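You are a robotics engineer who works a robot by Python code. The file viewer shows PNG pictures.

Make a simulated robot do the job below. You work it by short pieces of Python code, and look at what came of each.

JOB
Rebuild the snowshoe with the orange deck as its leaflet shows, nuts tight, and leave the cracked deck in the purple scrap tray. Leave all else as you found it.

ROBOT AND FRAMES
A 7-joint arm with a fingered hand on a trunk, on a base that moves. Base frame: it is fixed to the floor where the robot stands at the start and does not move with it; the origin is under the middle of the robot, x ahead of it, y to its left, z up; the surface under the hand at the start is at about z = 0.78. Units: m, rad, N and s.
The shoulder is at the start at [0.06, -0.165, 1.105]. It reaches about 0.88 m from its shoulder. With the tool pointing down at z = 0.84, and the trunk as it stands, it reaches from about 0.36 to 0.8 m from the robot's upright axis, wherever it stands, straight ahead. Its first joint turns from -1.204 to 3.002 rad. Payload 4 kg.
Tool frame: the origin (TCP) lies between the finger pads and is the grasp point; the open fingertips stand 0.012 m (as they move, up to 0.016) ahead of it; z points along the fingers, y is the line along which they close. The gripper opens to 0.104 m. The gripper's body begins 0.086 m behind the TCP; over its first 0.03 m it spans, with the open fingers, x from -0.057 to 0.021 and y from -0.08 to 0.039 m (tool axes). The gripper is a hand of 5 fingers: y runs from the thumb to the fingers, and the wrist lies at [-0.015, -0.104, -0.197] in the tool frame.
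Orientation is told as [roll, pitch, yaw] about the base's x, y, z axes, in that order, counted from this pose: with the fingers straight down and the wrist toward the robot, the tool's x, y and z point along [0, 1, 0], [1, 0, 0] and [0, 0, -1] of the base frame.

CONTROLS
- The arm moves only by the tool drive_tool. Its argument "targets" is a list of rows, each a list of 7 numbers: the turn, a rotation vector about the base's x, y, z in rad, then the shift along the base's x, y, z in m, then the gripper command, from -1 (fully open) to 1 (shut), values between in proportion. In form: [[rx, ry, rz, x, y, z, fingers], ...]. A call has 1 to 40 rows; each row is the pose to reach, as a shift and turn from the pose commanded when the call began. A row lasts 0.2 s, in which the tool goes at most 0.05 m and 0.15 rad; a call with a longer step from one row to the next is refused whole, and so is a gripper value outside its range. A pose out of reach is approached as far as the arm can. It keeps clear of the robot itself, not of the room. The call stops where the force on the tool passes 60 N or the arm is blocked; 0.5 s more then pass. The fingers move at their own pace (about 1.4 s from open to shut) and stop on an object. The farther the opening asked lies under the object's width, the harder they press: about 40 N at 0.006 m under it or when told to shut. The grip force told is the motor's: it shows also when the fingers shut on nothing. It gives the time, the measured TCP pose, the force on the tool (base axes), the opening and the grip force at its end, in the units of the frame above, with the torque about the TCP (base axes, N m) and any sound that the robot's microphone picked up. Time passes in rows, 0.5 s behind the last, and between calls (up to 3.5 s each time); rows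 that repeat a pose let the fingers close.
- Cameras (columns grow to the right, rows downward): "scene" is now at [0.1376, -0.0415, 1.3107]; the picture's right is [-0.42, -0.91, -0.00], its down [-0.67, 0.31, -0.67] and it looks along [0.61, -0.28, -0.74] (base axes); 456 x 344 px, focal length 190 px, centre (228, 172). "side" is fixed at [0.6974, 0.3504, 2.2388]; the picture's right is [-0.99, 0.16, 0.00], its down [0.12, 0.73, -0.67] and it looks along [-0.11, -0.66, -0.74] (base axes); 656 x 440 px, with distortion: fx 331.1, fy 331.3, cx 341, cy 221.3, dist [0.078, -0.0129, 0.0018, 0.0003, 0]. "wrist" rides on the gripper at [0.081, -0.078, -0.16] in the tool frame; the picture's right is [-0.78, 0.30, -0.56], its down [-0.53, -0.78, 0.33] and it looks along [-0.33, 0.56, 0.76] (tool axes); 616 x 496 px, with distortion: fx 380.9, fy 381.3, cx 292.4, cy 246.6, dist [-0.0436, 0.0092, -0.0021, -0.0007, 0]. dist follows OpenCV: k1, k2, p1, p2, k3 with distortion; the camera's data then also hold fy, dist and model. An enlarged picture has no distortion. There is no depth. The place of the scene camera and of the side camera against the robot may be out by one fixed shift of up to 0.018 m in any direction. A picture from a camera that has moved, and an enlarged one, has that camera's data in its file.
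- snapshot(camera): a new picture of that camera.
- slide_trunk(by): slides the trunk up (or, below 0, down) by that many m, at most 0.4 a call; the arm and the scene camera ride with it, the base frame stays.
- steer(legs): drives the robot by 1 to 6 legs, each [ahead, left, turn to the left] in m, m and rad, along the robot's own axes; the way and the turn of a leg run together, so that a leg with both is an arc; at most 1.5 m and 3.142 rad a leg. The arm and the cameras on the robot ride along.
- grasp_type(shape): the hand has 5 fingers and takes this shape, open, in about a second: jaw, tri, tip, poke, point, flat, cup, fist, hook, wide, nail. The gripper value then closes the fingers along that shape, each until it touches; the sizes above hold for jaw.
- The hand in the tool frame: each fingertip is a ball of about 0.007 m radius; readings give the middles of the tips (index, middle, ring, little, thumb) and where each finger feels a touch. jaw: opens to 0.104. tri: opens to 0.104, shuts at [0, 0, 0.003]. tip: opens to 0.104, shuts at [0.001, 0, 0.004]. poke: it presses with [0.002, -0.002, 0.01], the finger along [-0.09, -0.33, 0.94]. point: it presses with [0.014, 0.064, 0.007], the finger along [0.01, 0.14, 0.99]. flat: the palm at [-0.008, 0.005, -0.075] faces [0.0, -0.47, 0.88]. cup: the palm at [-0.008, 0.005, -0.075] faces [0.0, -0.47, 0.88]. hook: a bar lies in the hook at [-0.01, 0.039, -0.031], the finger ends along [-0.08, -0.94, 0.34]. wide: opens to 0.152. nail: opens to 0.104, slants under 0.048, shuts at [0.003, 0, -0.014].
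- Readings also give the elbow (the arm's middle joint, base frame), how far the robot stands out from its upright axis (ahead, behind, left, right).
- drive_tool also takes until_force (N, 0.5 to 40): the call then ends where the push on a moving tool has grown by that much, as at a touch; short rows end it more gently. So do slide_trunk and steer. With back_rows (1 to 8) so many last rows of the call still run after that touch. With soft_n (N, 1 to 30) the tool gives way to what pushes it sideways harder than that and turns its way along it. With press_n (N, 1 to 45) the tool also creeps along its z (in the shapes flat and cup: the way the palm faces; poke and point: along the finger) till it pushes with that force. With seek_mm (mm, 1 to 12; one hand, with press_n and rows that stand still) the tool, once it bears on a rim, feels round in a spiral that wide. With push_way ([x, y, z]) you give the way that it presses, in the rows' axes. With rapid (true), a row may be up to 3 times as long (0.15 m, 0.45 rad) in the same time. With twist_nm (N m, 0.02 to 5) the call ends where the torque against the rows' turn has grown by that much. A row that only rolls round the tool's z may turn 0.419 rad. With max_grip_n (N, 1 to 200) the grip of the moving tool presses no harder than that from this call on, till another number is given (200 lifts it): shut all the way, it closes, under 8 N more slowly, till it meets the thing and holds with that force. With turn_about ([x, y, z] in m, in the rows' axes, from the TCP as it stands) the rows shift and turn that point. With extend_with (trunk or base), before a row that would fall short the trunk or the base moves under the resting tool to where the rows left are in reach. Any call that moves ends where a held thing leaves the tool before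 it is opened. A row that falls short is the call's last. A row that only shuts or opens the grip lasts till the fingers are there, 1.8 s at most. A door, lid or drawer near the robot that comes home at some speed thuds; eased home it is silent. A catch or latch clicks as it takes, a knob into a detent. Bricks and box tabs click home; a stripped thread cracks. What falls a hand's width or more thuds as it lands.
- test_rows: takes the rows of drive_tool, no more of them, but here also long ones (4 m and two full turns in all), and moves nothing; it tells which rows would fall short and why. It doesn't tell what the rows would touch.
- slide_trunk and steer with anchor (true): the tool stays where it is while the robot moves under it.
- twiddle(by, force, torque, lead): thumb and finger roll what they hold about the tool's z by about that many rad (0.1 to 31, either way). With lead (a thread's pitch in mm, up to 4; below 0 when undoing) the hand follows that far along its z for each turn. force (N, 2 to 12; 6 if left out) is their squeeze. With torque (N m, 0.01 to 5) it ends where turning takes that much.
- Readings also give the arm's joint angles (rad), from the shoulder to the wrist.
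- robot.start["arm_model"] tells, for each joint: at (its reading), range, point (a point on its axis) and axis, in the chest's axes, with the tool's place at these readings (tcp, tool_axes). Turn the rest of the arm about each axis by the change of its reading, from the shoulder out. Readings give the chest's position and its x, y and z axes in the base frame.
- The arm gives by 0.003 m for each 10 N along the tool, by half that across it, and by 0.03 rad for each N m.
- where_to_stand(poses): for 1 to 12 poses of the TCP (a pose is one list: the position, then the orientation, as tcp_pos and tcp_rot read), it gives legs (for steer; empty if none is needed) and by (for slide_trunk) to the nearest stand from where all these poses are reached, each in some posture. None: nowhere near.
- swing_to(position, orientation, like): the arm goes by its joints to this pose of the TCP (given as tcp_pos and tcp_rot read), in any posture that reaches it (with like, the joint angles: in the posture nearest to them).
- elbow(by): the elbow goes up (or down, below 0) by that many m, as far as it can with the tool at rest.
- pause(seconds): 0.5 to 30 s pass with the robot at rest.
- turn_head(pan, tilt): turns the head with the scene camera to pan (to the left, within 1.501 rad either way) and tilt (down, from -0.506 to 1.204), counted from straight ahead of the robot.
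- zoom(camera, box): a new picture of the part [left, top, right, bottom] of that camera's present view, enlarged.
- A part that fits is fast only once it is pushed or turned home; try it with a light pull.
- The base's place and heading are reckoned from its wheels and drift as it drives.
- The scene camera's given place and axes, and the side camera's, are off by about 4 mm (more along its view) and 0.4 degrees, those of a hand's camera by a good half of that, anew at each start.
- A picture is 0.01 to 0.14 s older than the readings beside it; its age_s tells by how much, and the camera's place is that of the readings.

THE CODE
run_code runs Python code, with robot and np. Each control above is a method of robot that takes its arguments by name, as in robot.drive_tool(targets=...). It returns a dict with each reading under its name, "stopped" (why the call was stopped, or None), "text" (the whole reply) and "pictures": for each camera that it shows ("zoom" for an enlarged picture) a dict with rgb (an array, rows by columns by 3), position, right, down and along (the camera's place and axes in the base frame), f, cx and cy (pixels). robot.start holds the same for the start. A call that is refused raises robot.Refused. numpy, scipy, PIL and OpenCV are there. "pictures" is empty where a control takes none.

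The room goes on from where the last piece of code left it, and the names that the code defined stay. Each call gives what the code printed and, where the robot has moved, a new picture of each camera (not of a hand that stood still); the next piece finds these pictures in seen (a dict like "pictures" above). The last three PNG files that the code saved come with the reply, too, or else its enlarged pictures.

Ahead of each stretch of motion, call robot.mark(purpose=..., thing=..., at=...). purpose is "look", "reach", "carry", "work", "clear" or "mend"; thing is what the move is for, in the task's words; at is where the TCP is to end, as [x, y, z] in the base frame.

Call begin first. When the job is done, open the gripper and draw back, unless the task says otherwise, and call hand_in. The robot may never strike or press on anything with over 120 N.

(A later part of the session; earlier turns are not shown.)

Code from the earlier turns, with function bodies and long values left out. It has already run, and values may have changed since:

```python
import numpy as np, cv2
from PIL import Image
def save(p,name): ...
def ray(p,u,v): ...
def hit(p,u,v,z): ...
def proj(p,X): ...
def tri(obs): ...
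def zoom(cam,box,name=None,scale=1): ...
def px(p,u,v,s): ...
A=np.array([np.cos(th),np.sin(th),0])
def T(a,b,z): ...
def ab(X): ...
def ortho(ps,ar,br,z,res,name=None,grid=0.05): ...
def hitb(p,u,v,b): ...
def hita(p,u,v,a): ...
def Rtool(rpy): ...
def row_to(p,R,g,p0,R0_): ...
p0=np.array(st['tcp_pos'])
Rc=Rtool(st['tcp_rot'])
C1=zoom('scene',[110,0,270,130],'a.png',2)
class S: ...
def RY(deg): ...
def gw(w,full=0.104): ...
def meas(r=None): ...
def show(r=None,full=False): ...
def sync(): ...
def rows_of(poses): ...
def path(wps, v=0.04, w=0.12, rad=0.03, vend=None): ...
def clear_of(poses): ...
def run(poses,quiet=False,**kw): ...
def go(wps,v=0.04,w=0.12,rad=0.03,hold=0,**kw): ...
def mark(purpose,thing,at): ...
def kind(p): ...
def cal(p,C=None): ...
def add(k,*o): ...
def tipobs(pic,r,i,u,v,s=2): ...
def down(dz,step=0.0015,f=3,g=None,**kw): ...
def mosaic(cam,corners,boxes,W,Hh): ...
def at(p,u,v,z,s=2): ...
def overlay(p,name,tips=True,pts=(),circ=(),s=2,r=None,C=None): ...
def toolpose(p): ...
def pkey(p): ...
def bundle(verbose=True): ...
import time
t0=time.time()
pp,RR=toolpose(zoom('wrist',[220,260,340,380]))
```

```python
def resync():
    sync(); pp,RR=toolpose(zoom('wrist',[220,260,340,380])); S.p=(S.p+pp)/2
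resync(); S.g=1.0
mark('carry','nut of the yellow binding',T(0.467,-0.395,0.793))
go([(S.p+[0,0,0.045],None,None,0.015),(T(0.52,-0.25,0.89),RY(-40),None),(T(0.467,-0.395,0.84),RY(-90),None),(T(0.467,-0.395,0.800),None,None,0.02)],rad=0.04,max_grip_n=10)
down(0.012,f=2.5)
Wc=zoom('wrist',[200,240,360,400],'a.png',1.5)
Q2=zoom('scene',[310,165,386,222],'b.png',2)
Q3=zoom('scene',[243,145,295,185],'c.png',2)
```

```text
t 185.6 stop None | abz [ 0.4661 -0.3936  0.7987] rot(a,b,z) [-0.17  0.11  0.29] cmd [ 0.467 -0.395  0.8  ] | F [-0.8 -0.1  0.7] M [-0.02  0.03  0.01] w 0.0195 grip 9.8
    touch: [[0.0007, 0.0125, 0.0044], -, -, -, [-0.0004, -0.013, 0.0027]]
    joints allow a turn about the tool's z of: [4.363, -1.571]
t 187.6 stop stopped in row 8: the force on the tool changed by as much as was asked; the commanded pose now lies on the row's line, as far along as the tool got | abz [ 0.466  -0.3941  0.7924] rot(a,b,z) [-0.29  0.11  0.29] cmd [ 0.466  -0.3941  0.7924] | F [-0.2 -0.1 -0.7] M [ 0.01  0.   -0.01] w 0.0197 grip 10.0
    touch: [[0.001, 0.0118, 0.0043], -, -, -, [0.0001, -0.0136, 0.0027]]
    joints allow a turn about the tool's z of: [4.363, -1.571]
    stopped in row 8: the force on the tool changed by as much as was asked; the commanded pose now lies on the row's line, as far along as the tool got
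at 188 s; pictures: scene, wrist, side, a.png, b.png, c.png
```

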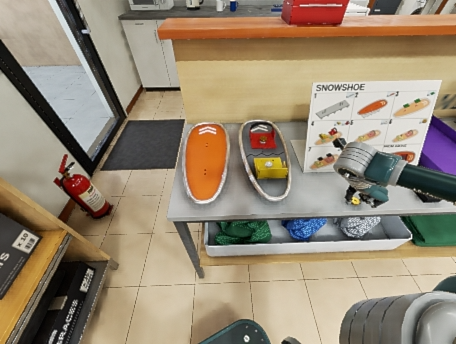

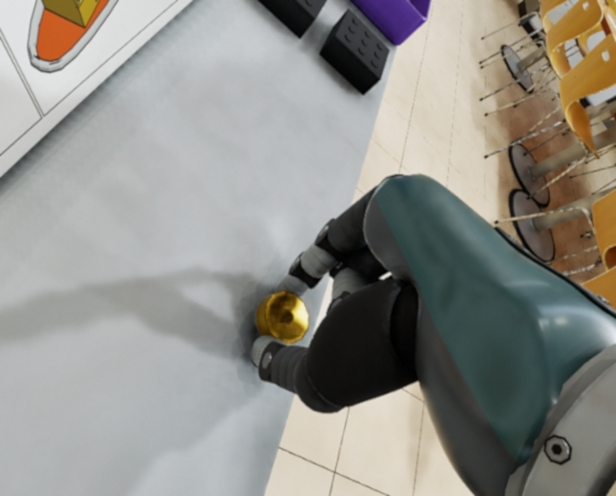

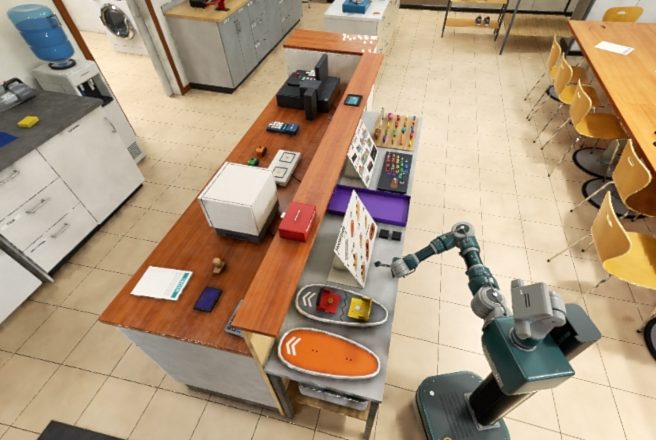

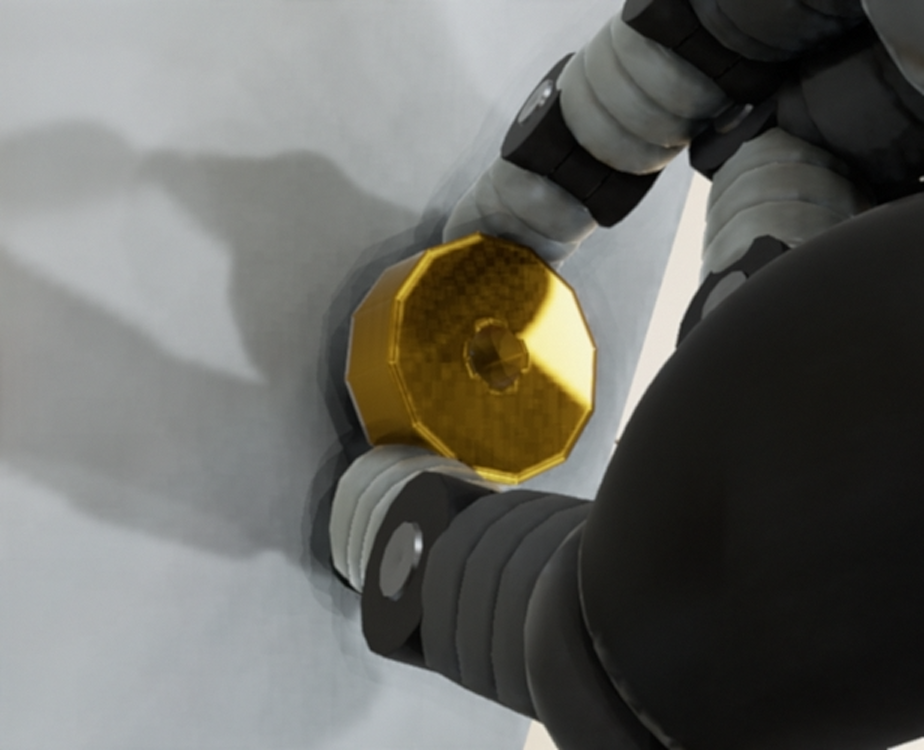

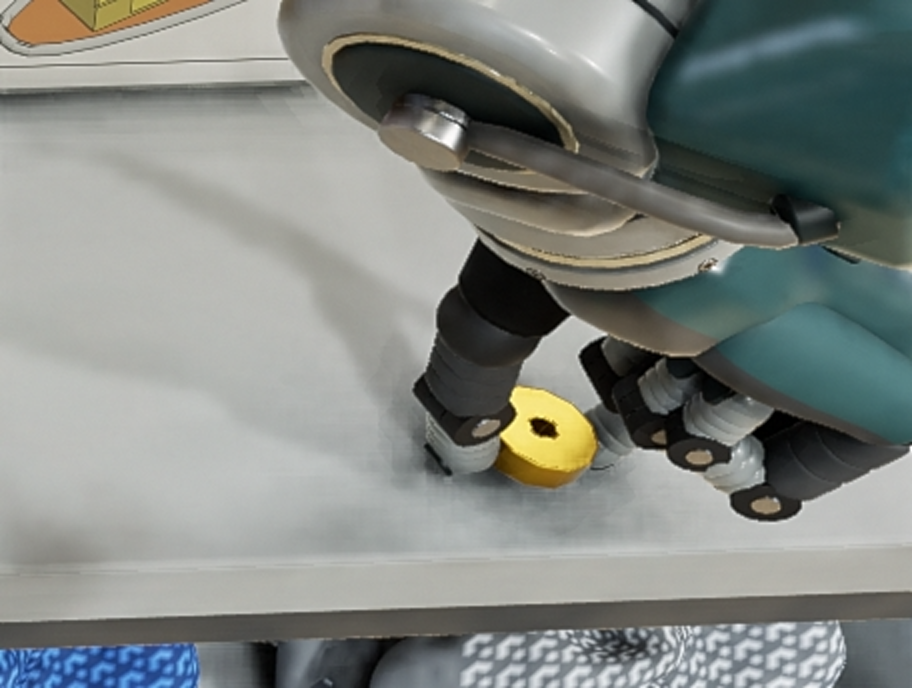

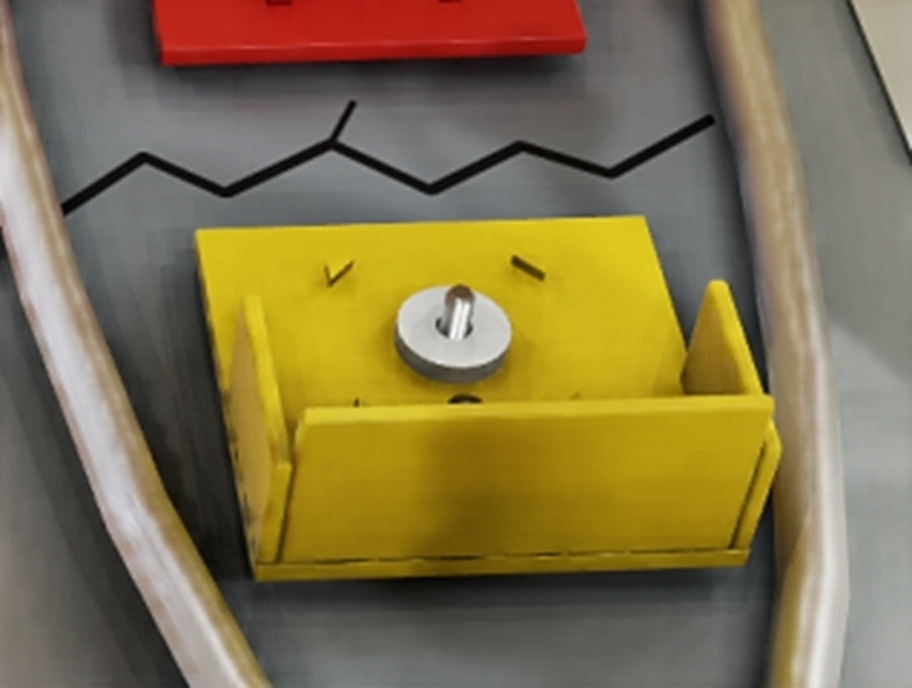

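```python
mark('clear','nut of the yellow binding',S.p+[0,0,0.04])
run([(S.p+[0,0,0.0004],S.R,gw(w)) for w in (0.024,0.028,0.033,0.038)],quiet=True)
Wn=zoom('wrist',[200,240,360,400],'a.png',1.5)
mark('reach','nut on the red binding',T(0.738,-0.1402,0.839))
go([(S.p+[0,0,0.05],RY(-90),None,0.025),(T(0.56,-0.24,0.905),None,None),(T(0.735,-0.1402,0.90),None,gw(0.036)),(T(0.738,-0.1402,0.865),None,None,0.02)],rad=0.04)
```

```text
t 193.2 stop None | abz [ 0.7381 -0.1422  0.8636] rot(a,b,z) [ 0.4   0.17 -0.29] cmd [ 0.738  -0.1402  0.865 ] | F [ 0.5  0.3 -0.5] M [-0.03  0.01  0.  ] w 0.0359 grip 0.1
    joints allow a turn about the tool's z of: [0.349, -1.92]
at 193 s; pictures: scene, wrist, side, a.png
```

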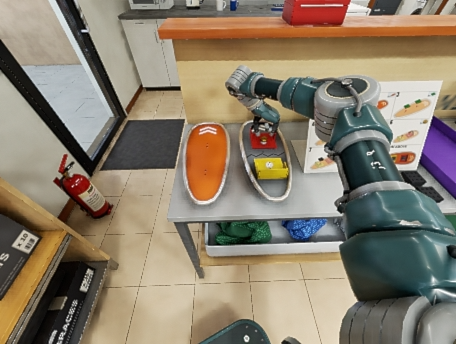

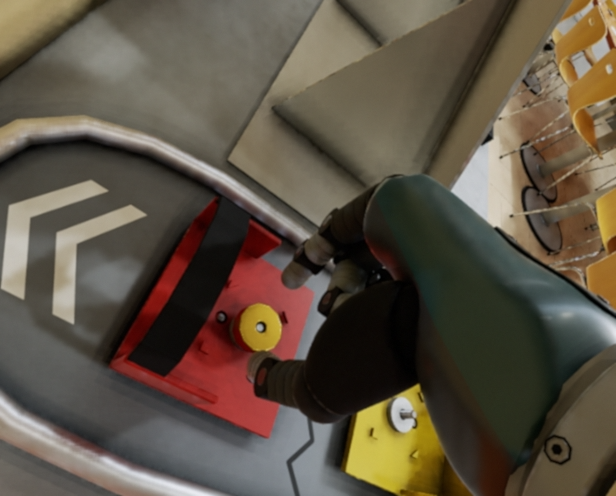

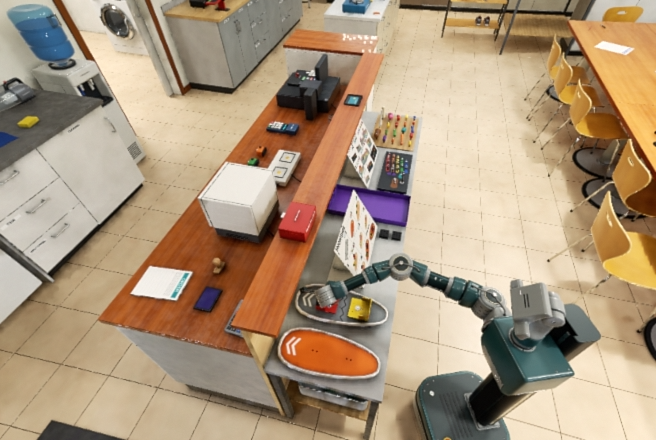

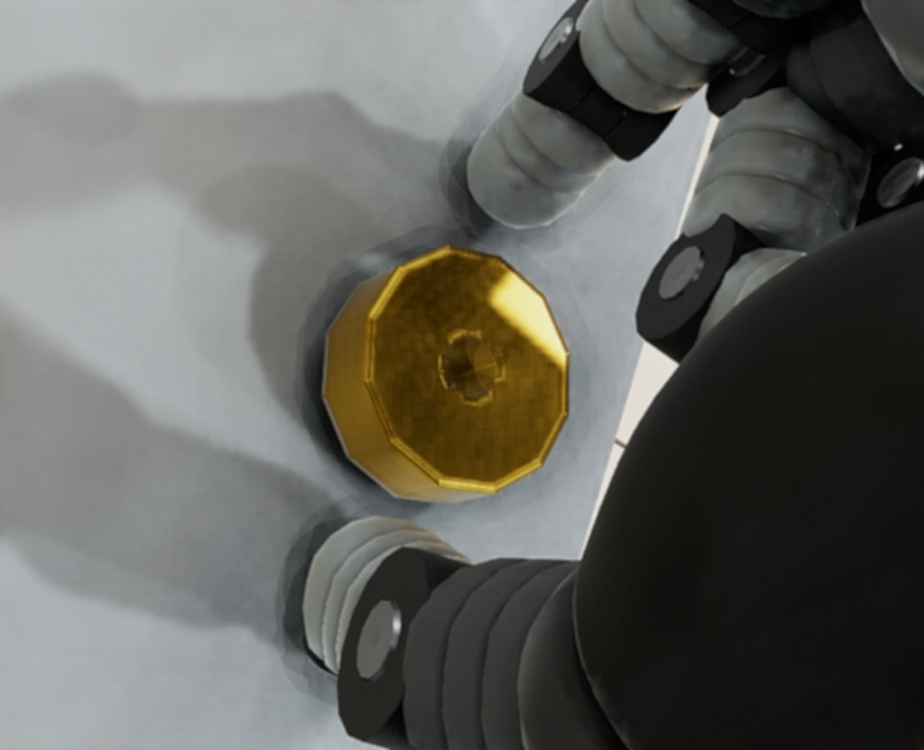

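```python
W7=zoom('wrist',[120,200,360,400],'a.png',2); print(ab(toolpose(W7)[0]))
Q=zoom('scene',[232,105,308,163],'b.png',2)
Qn=zoom('scene',[320,175,386,222],'c.png',1)
print(S.r['joint angles'],S.r['elbow'])
for y in (-110,-120,-130,-140,-150,-160):
    r=robot.test_rows(targets=rows_of([(T(0.738,-0.1402,0.839),RY(-90),S.g),(T(0.738,-0.1402,0.839),RY(y),S.g)])); print(y,r['text'].split('\n')[0])
```

```text
[ 0.73825615 -0.14017434  0.86446743]
[1.672, 0.661, -1.948, 0.916, -1.833, 1.752, -0.951] [0.3371, -0.3596, 1.1228]
-110 every row is in reach
-120 every row is in reach
-130 would fall short: row 2 (row 2: the arm is stretched; short by 0.002 m and 0.209 rad; no clear posture reaches the last pose from here; it does with the base 0.1 m ahead and 0.0 to the left; it does with the tool turned by [0.244, -0.471, 0.0] rad about the base axes; with extend_with the robot looks for a place from which the rows are in reach)
-140 would fall short: row 2 (row 2: joint 4 at its end (1 is at the shoulder); short by 0.002 m and 0.401 rad; no clear posture reaches the last pose from here; it does with the base 0.1 m ahead and 0.0 to the left; it does with the tool turned by [0.157, -0.506, 0.0] rad about the base axes; with extend_with the robot looks for a place from which the rows are in reach)
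-150 would fall short: row 2 (row 2: joint 4 at its end (1 is at the shoulder); short by 0.001 m and 0.576 rad; no clear posture reaches the last pose from here; it does with the base 0.1 m ahead and 0.0 to the left; it does with the tool turned by [0.07, -0.524, 0.0] rad about the base axes; with extend_with the robot looks for a place from which the rows are in reach)
-160 would fall short: row 2 (row 2: the arm is stretched; short by 0.002 m and 0.733 rad; no clear posture reaches the last pose from here; it does with the base 0.2 m ahead and 0.0 to the left; it does with the tool turned by [-0.035, -0.524, 0.0] rad about the base axes; with extend_with the robot looks for a place from which the rows are in reach)
at 193 s; pictures: scene, wrist, side, a.png, b.png, c.png
```

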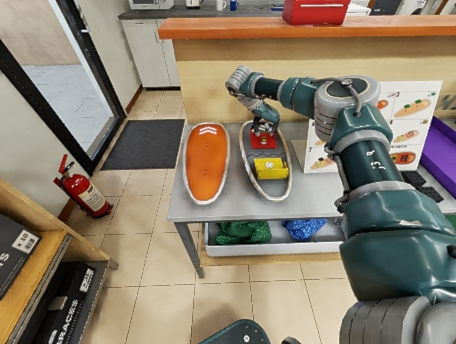

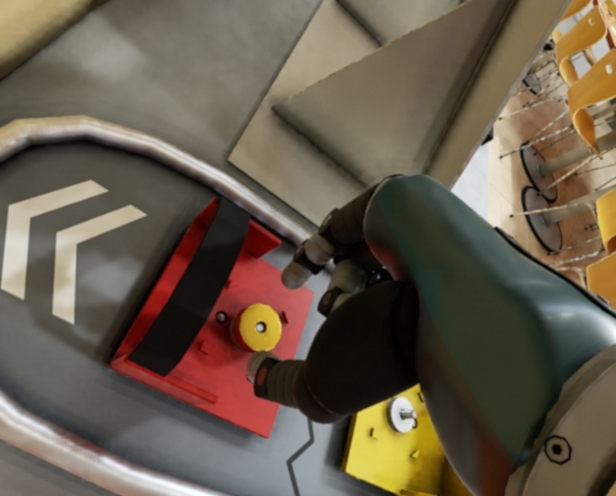

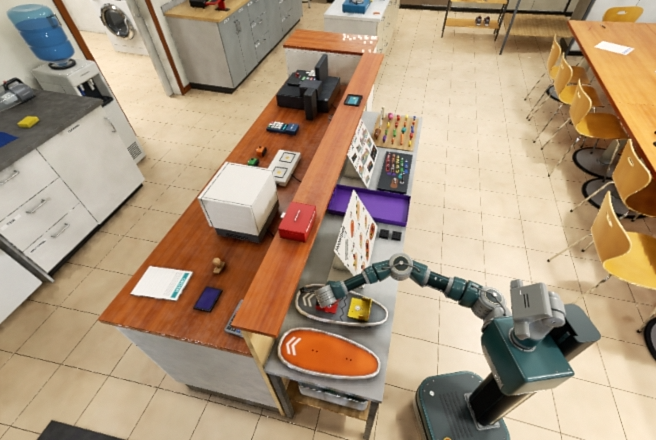

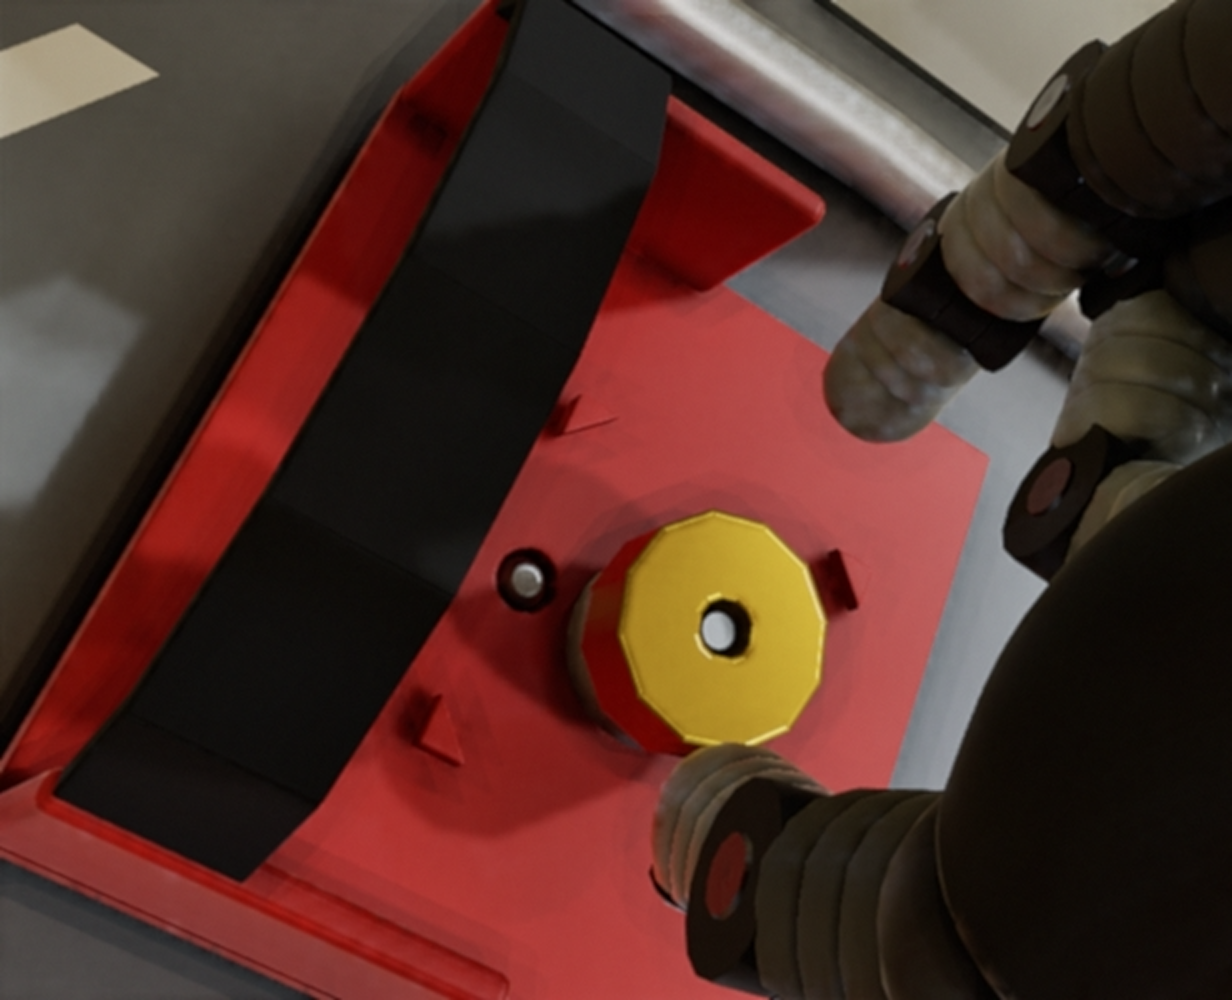

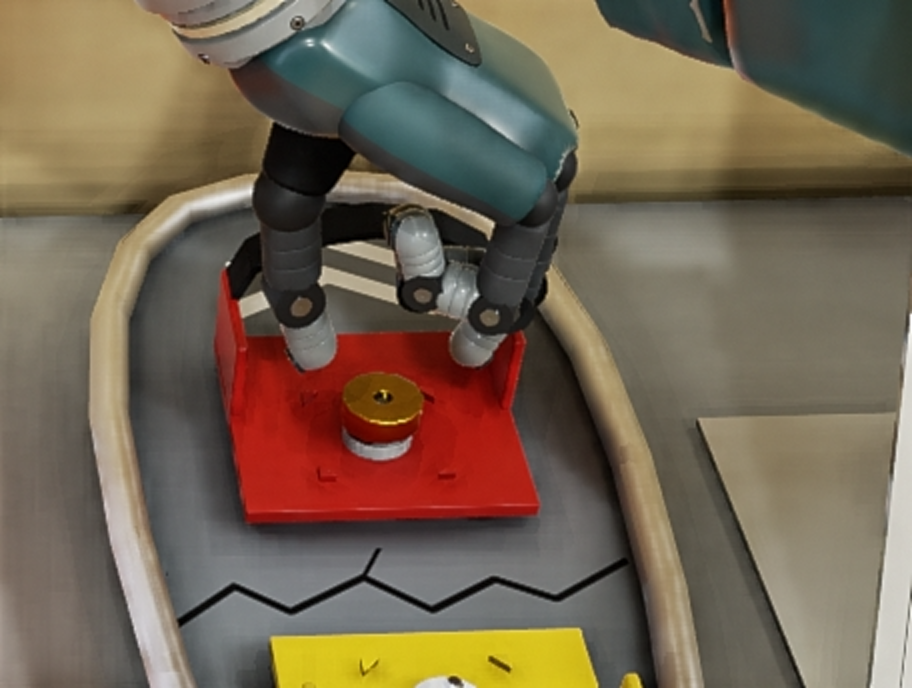

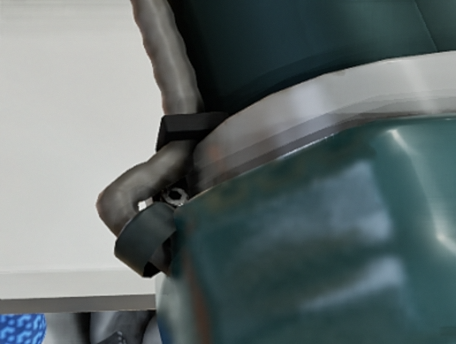

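```python
print('nutR seen',at(W7,725,628,0.8408))
mark('reach','nut on the red binding',T(0.738,-0.1402,0.839))
d=0.10*A
S.r=robot.steer(legs=[[float(d[0]),float(d[1]),0.0]],anchor=True); show(full=True)
```

```text
nutR seen [ 0.73763918 -0.13946119  0.8408    ]
t 195.9 stop None | abz [ 0.736  -0.1407  0.8652] rot(a,b,z) [ 0.4   0.06 -0.29] cmd [ 0.738  -0.1402  0.865 ] | F [ 1.  -0.5 -0.4] M [ 0.01 -0.04 -0.01] w 0.0359 grip 0.0
time_s: 195.9
tcp_pos: [0.6247, -0.4138, 0.8652]
tcp_rot: [-0.001, 0.007, -1.972]
ft_force: [0.7, -0.8, -0.4]
moment: [-0.01, -0.04, -0.01]
width: 0.0359
grip_force: 0.0
shape: tip
fingertips: [[-0.0001, 0.0259, 0.0044], [-0.0091, -0.0032, -0.047], [-0.0249, -0.0061, -0.0562], [-0.036, -0.0078, -0.0619], [0.0007, -0.0265, 0.0034]]
joint angles: [1.738, 0.904, -1.936, 1.496, -1.819, 1.876, -0.627]
elbow: [0.3745, -0.4585, 1.1303]
trunk travel left (down, up): [-0.597, 0.313]
robot x, y, heading: [0.0928, -0.0382, -0.002]
stands out: [0.62, 0.24, 0.24, 0.499]
chest position: [0.0948, -0.0417, 1.1024]
chest axes: [[1.0, -0.0007, -0.0024], [0.0007, 1.0, 0.0032], [0.0024, -0.0032, 1.0]]
head pan, tilt: [-0.429, 0.831]
at 196 s; pictures: scene, wrist, side
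```

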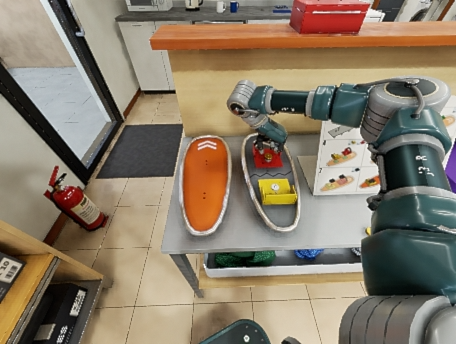

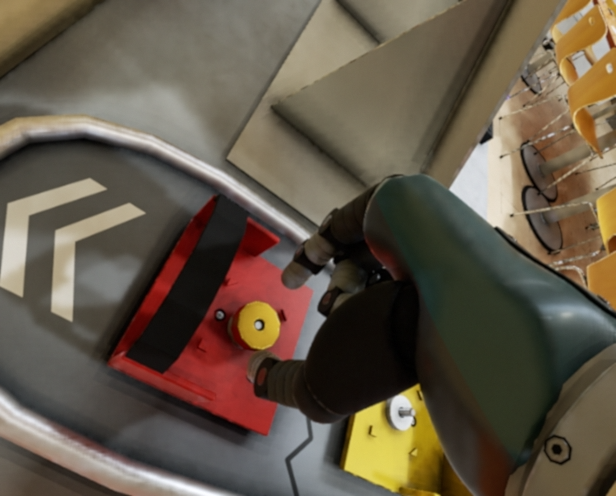

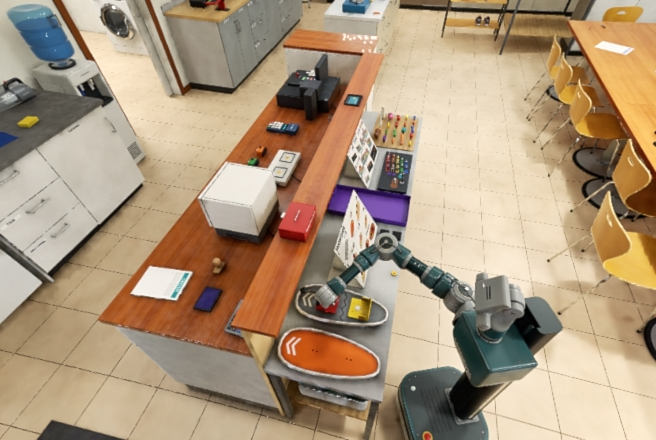

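```python
W8=zoom('wrist',[120,200,360,400],'a.png',2); print(ab(toolpose(W8)[0]))
Q=zoom('side',[290,250,540,420],'b.png',1.5)
resync()
for y in (-120,-140,-150,-160,-65):
    r=robot.test_rows(targets=rows_of([(T(0.738,-0.1402,0.839),RY(-90),S.g),(T(0.738,-0.1402,0.839),RY(y),S.g)])); print(y,r['text'].split('\n')[0])
```

```text
[ 0.73548856 -0.14151284  0.86409869]
-120 every row is in reach
-140 every row is in reach
-150 every row is in reach
-160 every row is in reach
-65 every row is in reach
at 196 s; pictures: scene, wrist, side, a.png, b.png
```

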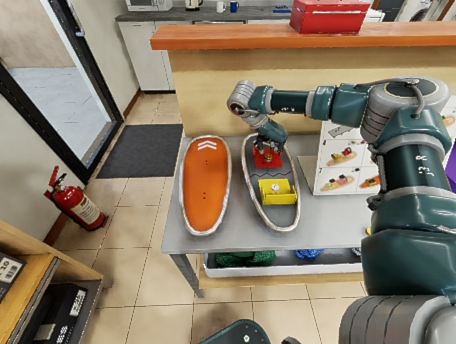

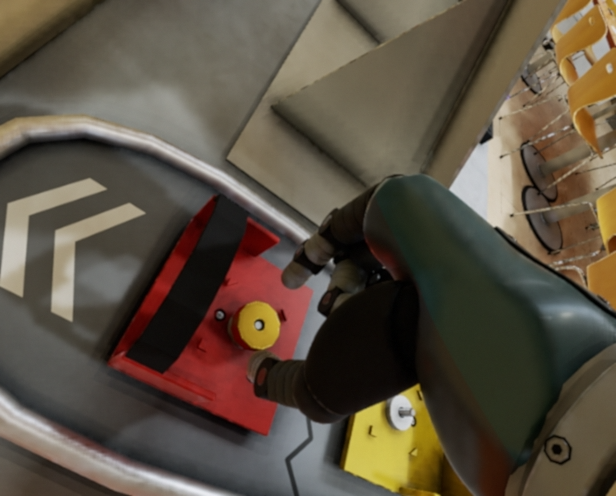

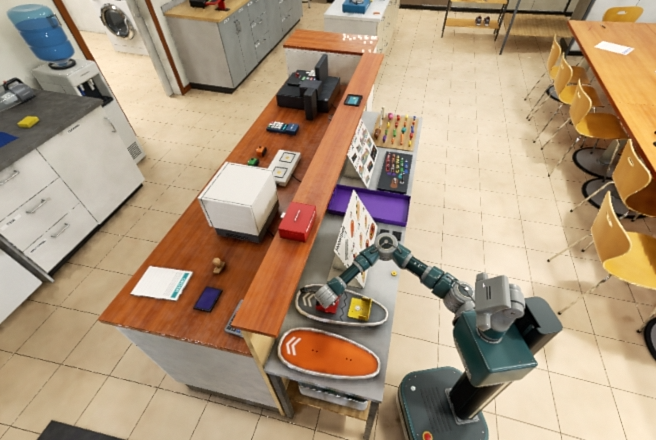

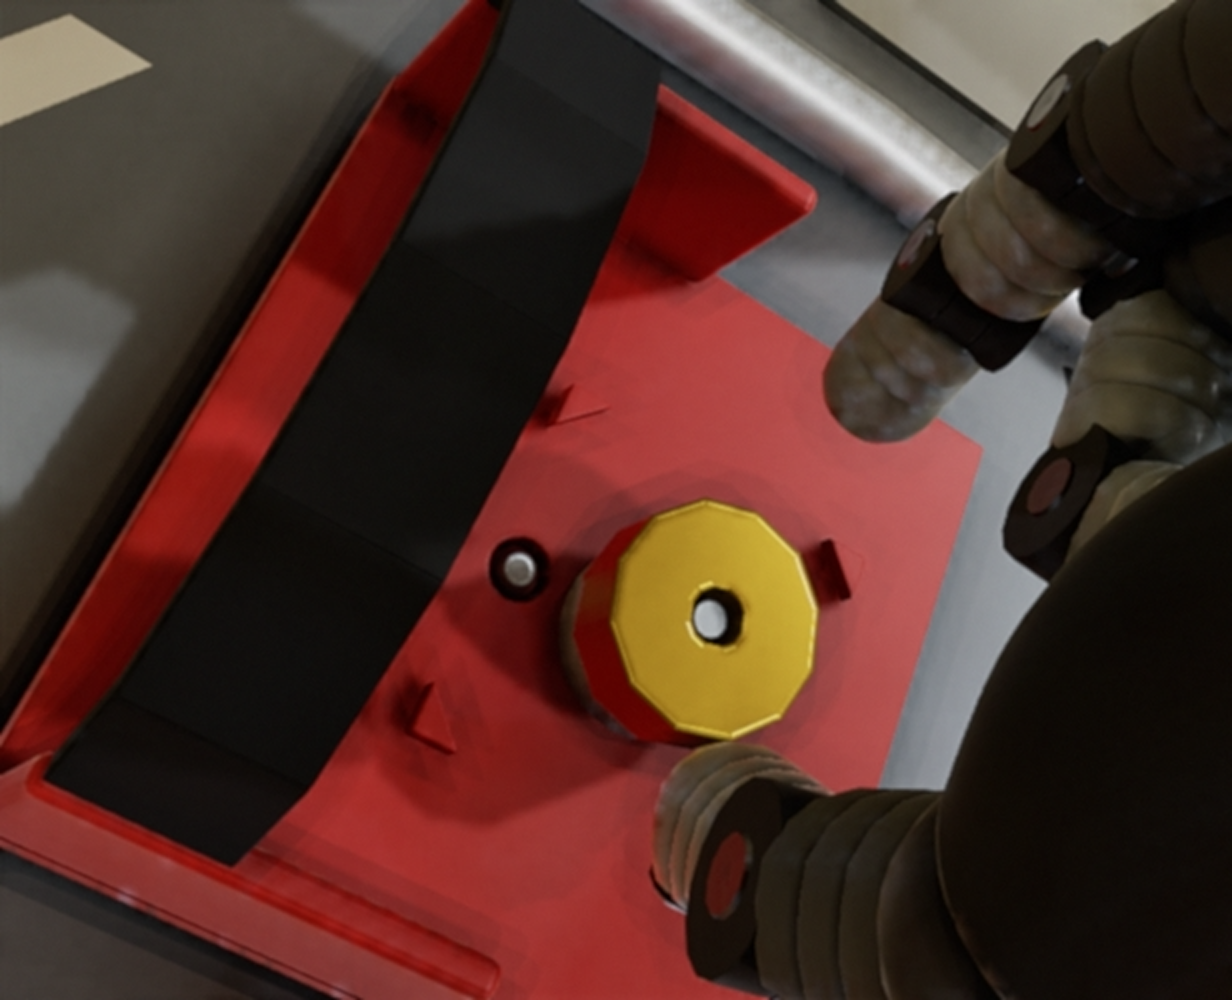

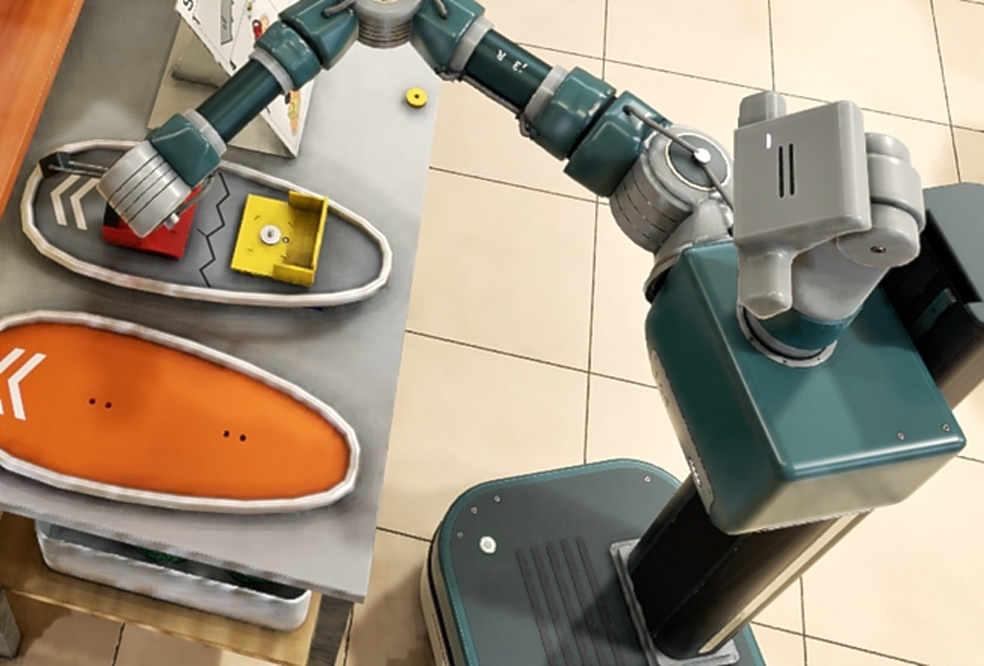

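```python
n=at(W8,716,617,0.8408); print(n, ab(S.p))
NR=np.array([n[0],n[1]-0.0005])
go([(T(NR[0],NR[1],0.8385),RY(-148),gw(0.035))],v=0.005,w=0.14,until_force=4,hold=1)
W=zoom('wrist',[120,200,360,400],'a.png',2)
Q=zoom('scene',[232,115,308,173],'b.png',2)
print(S.r['joint angles'],ab(np.array(S.r['elbow'])))
```

```text
[ 0.73655884 -0.14125172  0.8408    ] [ 0.73574301 -0.1410918   0.86464935]
Traceback (most recent call last):
  File "code36", line 4, in <module>
    go([(T(NR[0],NR[1],0.8385),RY(-148),gw(0.035))],v=0.005,w=0.14,until_force=4,hold=1)
    ~~^^^^^^^^^^^^^^^^^^^^^^^^^^^^^^^^^^^^^^^^^^^^^^^^^^^^^^^^^^^^^^^^^^^^^^^^^^^^^^^^^^
  File "code11", line 68, in go
    assert min(x[0] for x in c.values())>0.004,c
           ^^^^^^^^^^^^^^^^^^^^^^^^^^^^^^^^^^^
AssertionError: {'leaflet': (0.068, 'fing'), 'counter': (-0.008, 'wtop'), 'panel': (0.027, 'wtop')}
at 196 s; pictures: none, as the robot has not moved
```

```python
wc=p0+Rc@np.array([-0.015,-0.104,-0.197]); q=cal(C1); c=(proj(q,wc)[0]+.5)*2; d=(wc-q['position'])@q['along']
print(c,d,[round(float(np.hypot(u-c[0],v-c[1])/2/q['f']*d),3) for u,v in ((415,115),(292,330),(360,140),(500,150),(380,430))])
Wq=zoom('scene',[215,65,315,140]); pp,RR=toolpose(W8); wc=pp+RR@np.array([-0.015,-0.104,-0.197])
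q=cal(Wq); im=cv2.resize(Wq['rgb'],None,fx=2,fy=2); c=(proj(q,wc)[0]+.5)*2; d=(wc-q['position'])@q['along']
for rr in (0.06,0.08): cv2.circle(im,(int(c[0]),int(c[1])),int(rr/d*q['f']*2),(0,255,0),1)
Image.fromarray(im).save('a.png')
```

```text
[426.13528145 293.48696563] 0.33177323282740434 [0.059, 0.046, 0.055, 0.053, 0.047]
at 196 s; pictures: a.png
```

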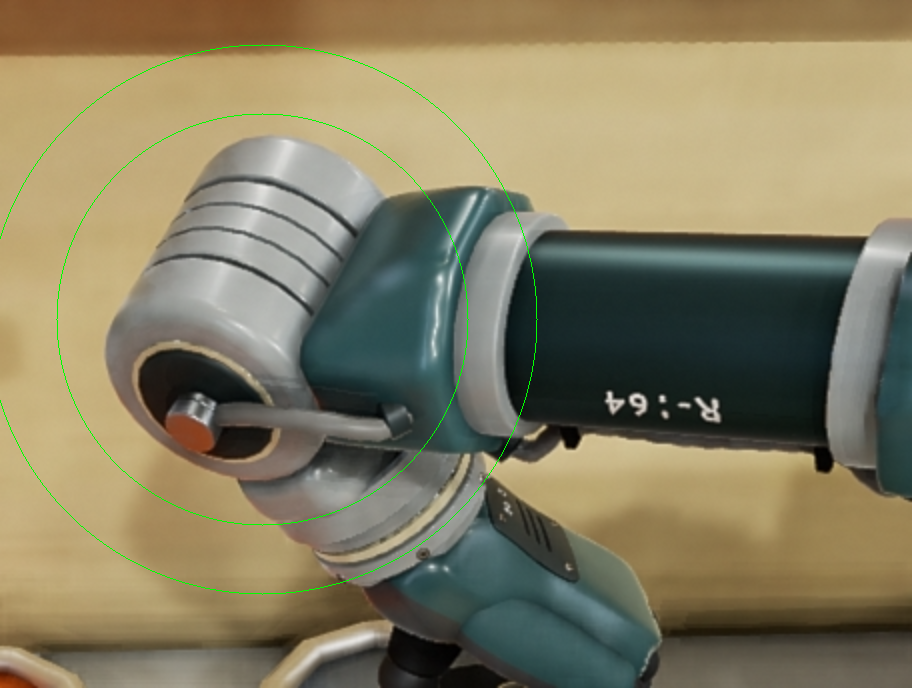

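```python
def clear_of(poses):
    sph={'cam':([0.085,-0.085,-0.17],0.033),'wrist':([-0.015,-0.104,-0.197],0.062),'palm':([-0.015,-0.02,-0.10],0.055),'fing':([-0.01,0.04,-0.04],0.035)}
    best={}
    for p,R,g in poses:
        for k,(c,r) in sph.items():
            a,b,z=ab(p+R@np.array(c))
            t=np.clip(((a-0.598)*0.5+(z-0.79)*0.866),0,0.305);q=np.array([0.598+0.5*t,np.clip(b,-0.69,-0.27),0.79+0.866*t])
            for o,d in (('leaflet',np.linalg.norm(q-[a,b,z])),('counter',np.hypot(max(0.822-a,0),max(1.148-z,z-1.178,0))),('panel',0.93-a)):
                if d-r<best.get(o,(9,))[0]: best[o]=(round(float(d-r),3),k)
    return best
go([(T(NR[0],NR[1],0.8385),RY(-148),gw(0.035))],v=0.005,w=0.14,until_force=4,hold=1)
W=zoom('wrist',[120,200,360,400],'a.png',2)
Q=zoom('scene',[232,125,308,183],'b.png',2)
print(S.r['joint angles'],ab(np.array(S.r['elbow'])),ab(toolpose(W)[0]))
```

```text
t 198.6 stop stopped in row 10: the force on the tool changed by as much as was asked; the commanded pose now lies on the row's line, as far along as the tool got | abz [ 0.7365 -0.1412  0.8398] rot(a,b,z) [ 3.000e-02  5.000e-02 -5.787e+01] cmd [ 0.7365 -0.1412  0.8398] | F [-2.5  0.6  1. ] M [-0.03 -0.11  0.14] w 0.0331 grip 0.0
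    touch: [-, -, -, -, [0.0049, -0.0449, -0.0349]]
    joints allow a turn about the tool's z of: [2.793, -3.142]
    stopped in row 10: the force on the tool changed by as much as was asked; the commanded pose now lies on the row's line, as far along as the tool got
[1.639, 0.742, -1.957, 0.969, -1.318, 1.967, 0.024] [ 0.54360006 -0.22516301  1.1132    ] [ 0.73705103 -0.13978744  0.83940188]
at 199 s; pictures: scene, wrist, side, a.png, b.png
```

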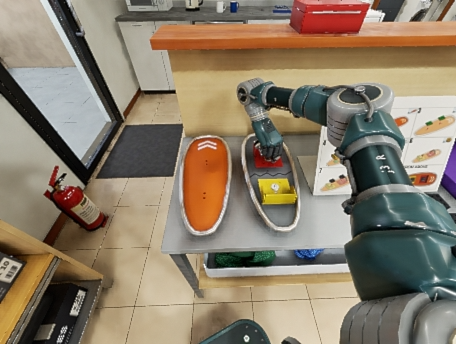

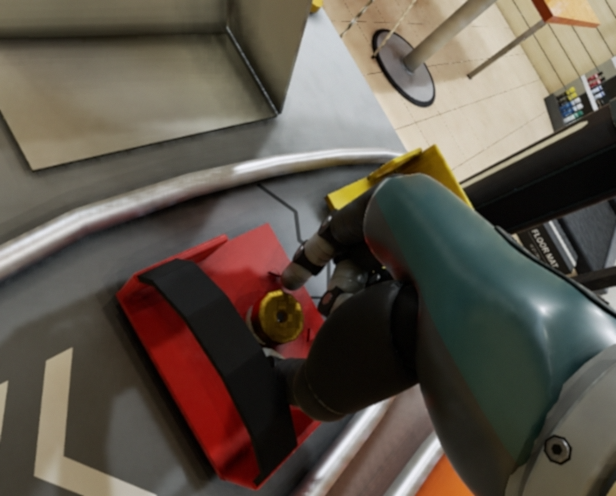

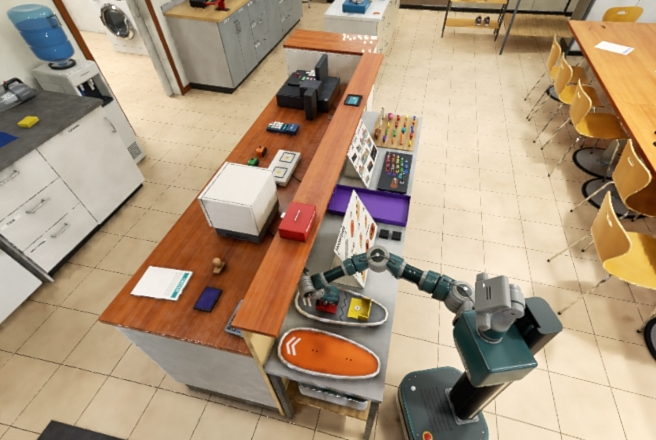

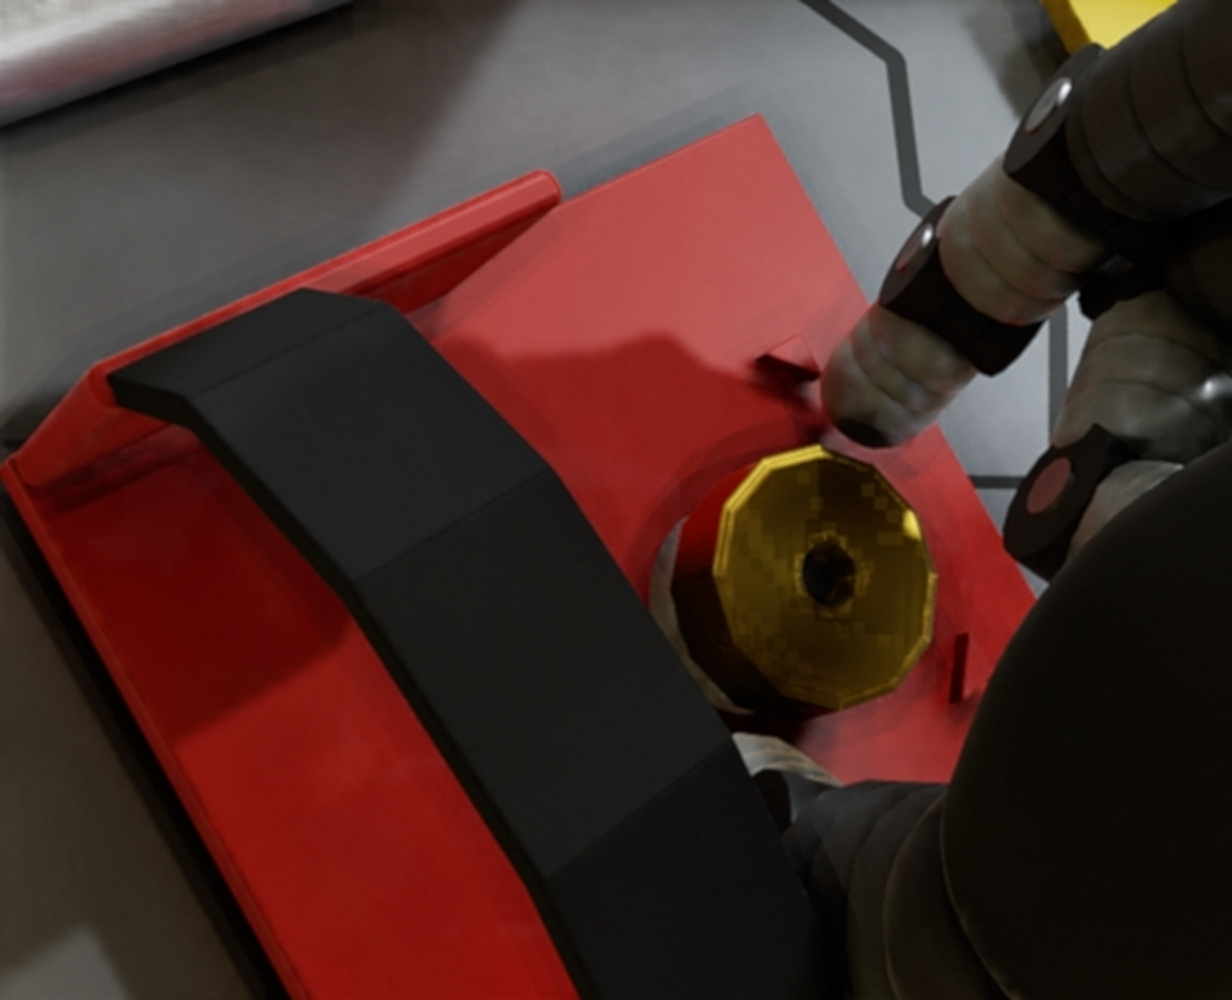

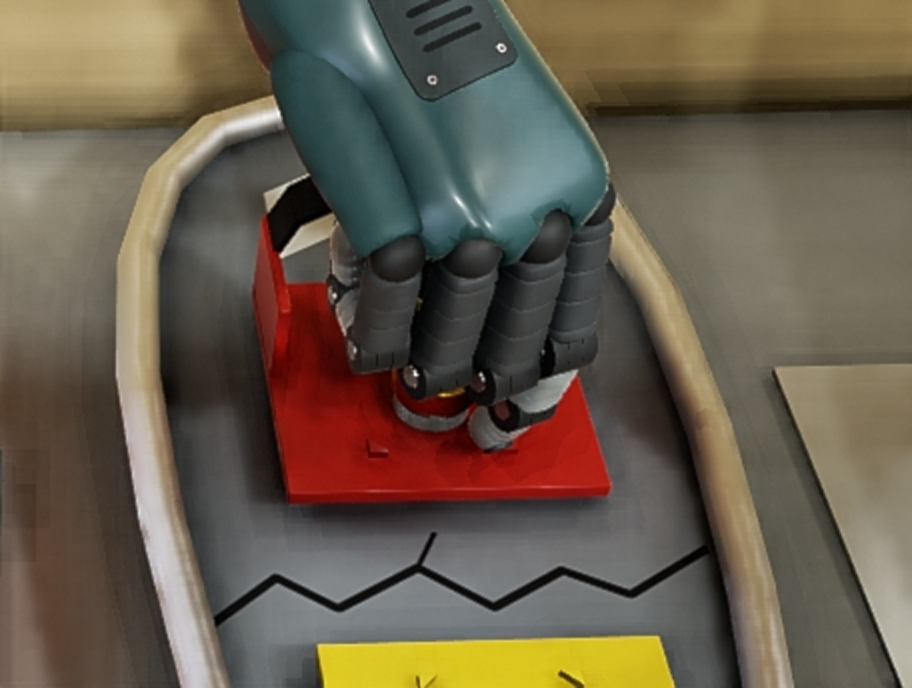

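```python
mark('work','nut on the red binding',T(NR[0],NR[1],0.843))
zN=0.839
run([(T(NR[0],NR[1],zN),S.R,1.0)]*2,max_grip_n=18)
def turn(y0,y1,z0,z1,g,step=10,c=None):
    c=NR if c is None else c
    n=int(np.ceil(abs(y1-y0)/step))
    return [(T(c[0],c[1],z0+(z1-z0)*(i+1)/n),RY(y0+(y1-y0)*(i+1)/n),g) for i in range(n)]
run(turn(-148,-68,zN,zN+0.0002,1.0,step=6),twist_nm=0.5)
W=zoom('wrist',[120,200,360,400],'a.png',2)
Q=zoom('scene',[232,125,308,183],'b.png',2)
```

```text
t 200.1 stop None | abz [ 0.7379 -0.1415  0.8368] rot(a,b,z) [ -0.07   0.24 -57.81] cmd [ 0.7366 -0.1418  0.839 ] | F [-0.8  1.8  0. ] M [ 0.    0.02 -0.01] w 0.0178 grip 18.5
    touch: [[0.0037, 0.0116, 0.0043], -, -, -, [-0.0012, -0.0134, 0.0033]]
    joints allow a turn about the tool's z of: [2.793, -3.142]
t 203.4 stop None | abz [ 0.7367 -0.1423  0.8373] rot(a,b,z) [-4.100e-01 -2.000e-02  2.246e+01] cmd [ 0.7366 -0.1418  0.8392] | F [-2.8  0.8 -0.1] M [-0.    0.01  0.  ] w 0.0165 grip 18.2
    touch: [[0.0054, 0.0118, 0.0042], -, -, -, [0.0022, -0.0132, 0.0032]]
    joints allow a turn about the tool's z of: [4.189, -1.745]
at 203 s; pictures: scene, wrist, side, a.png, b.png
```

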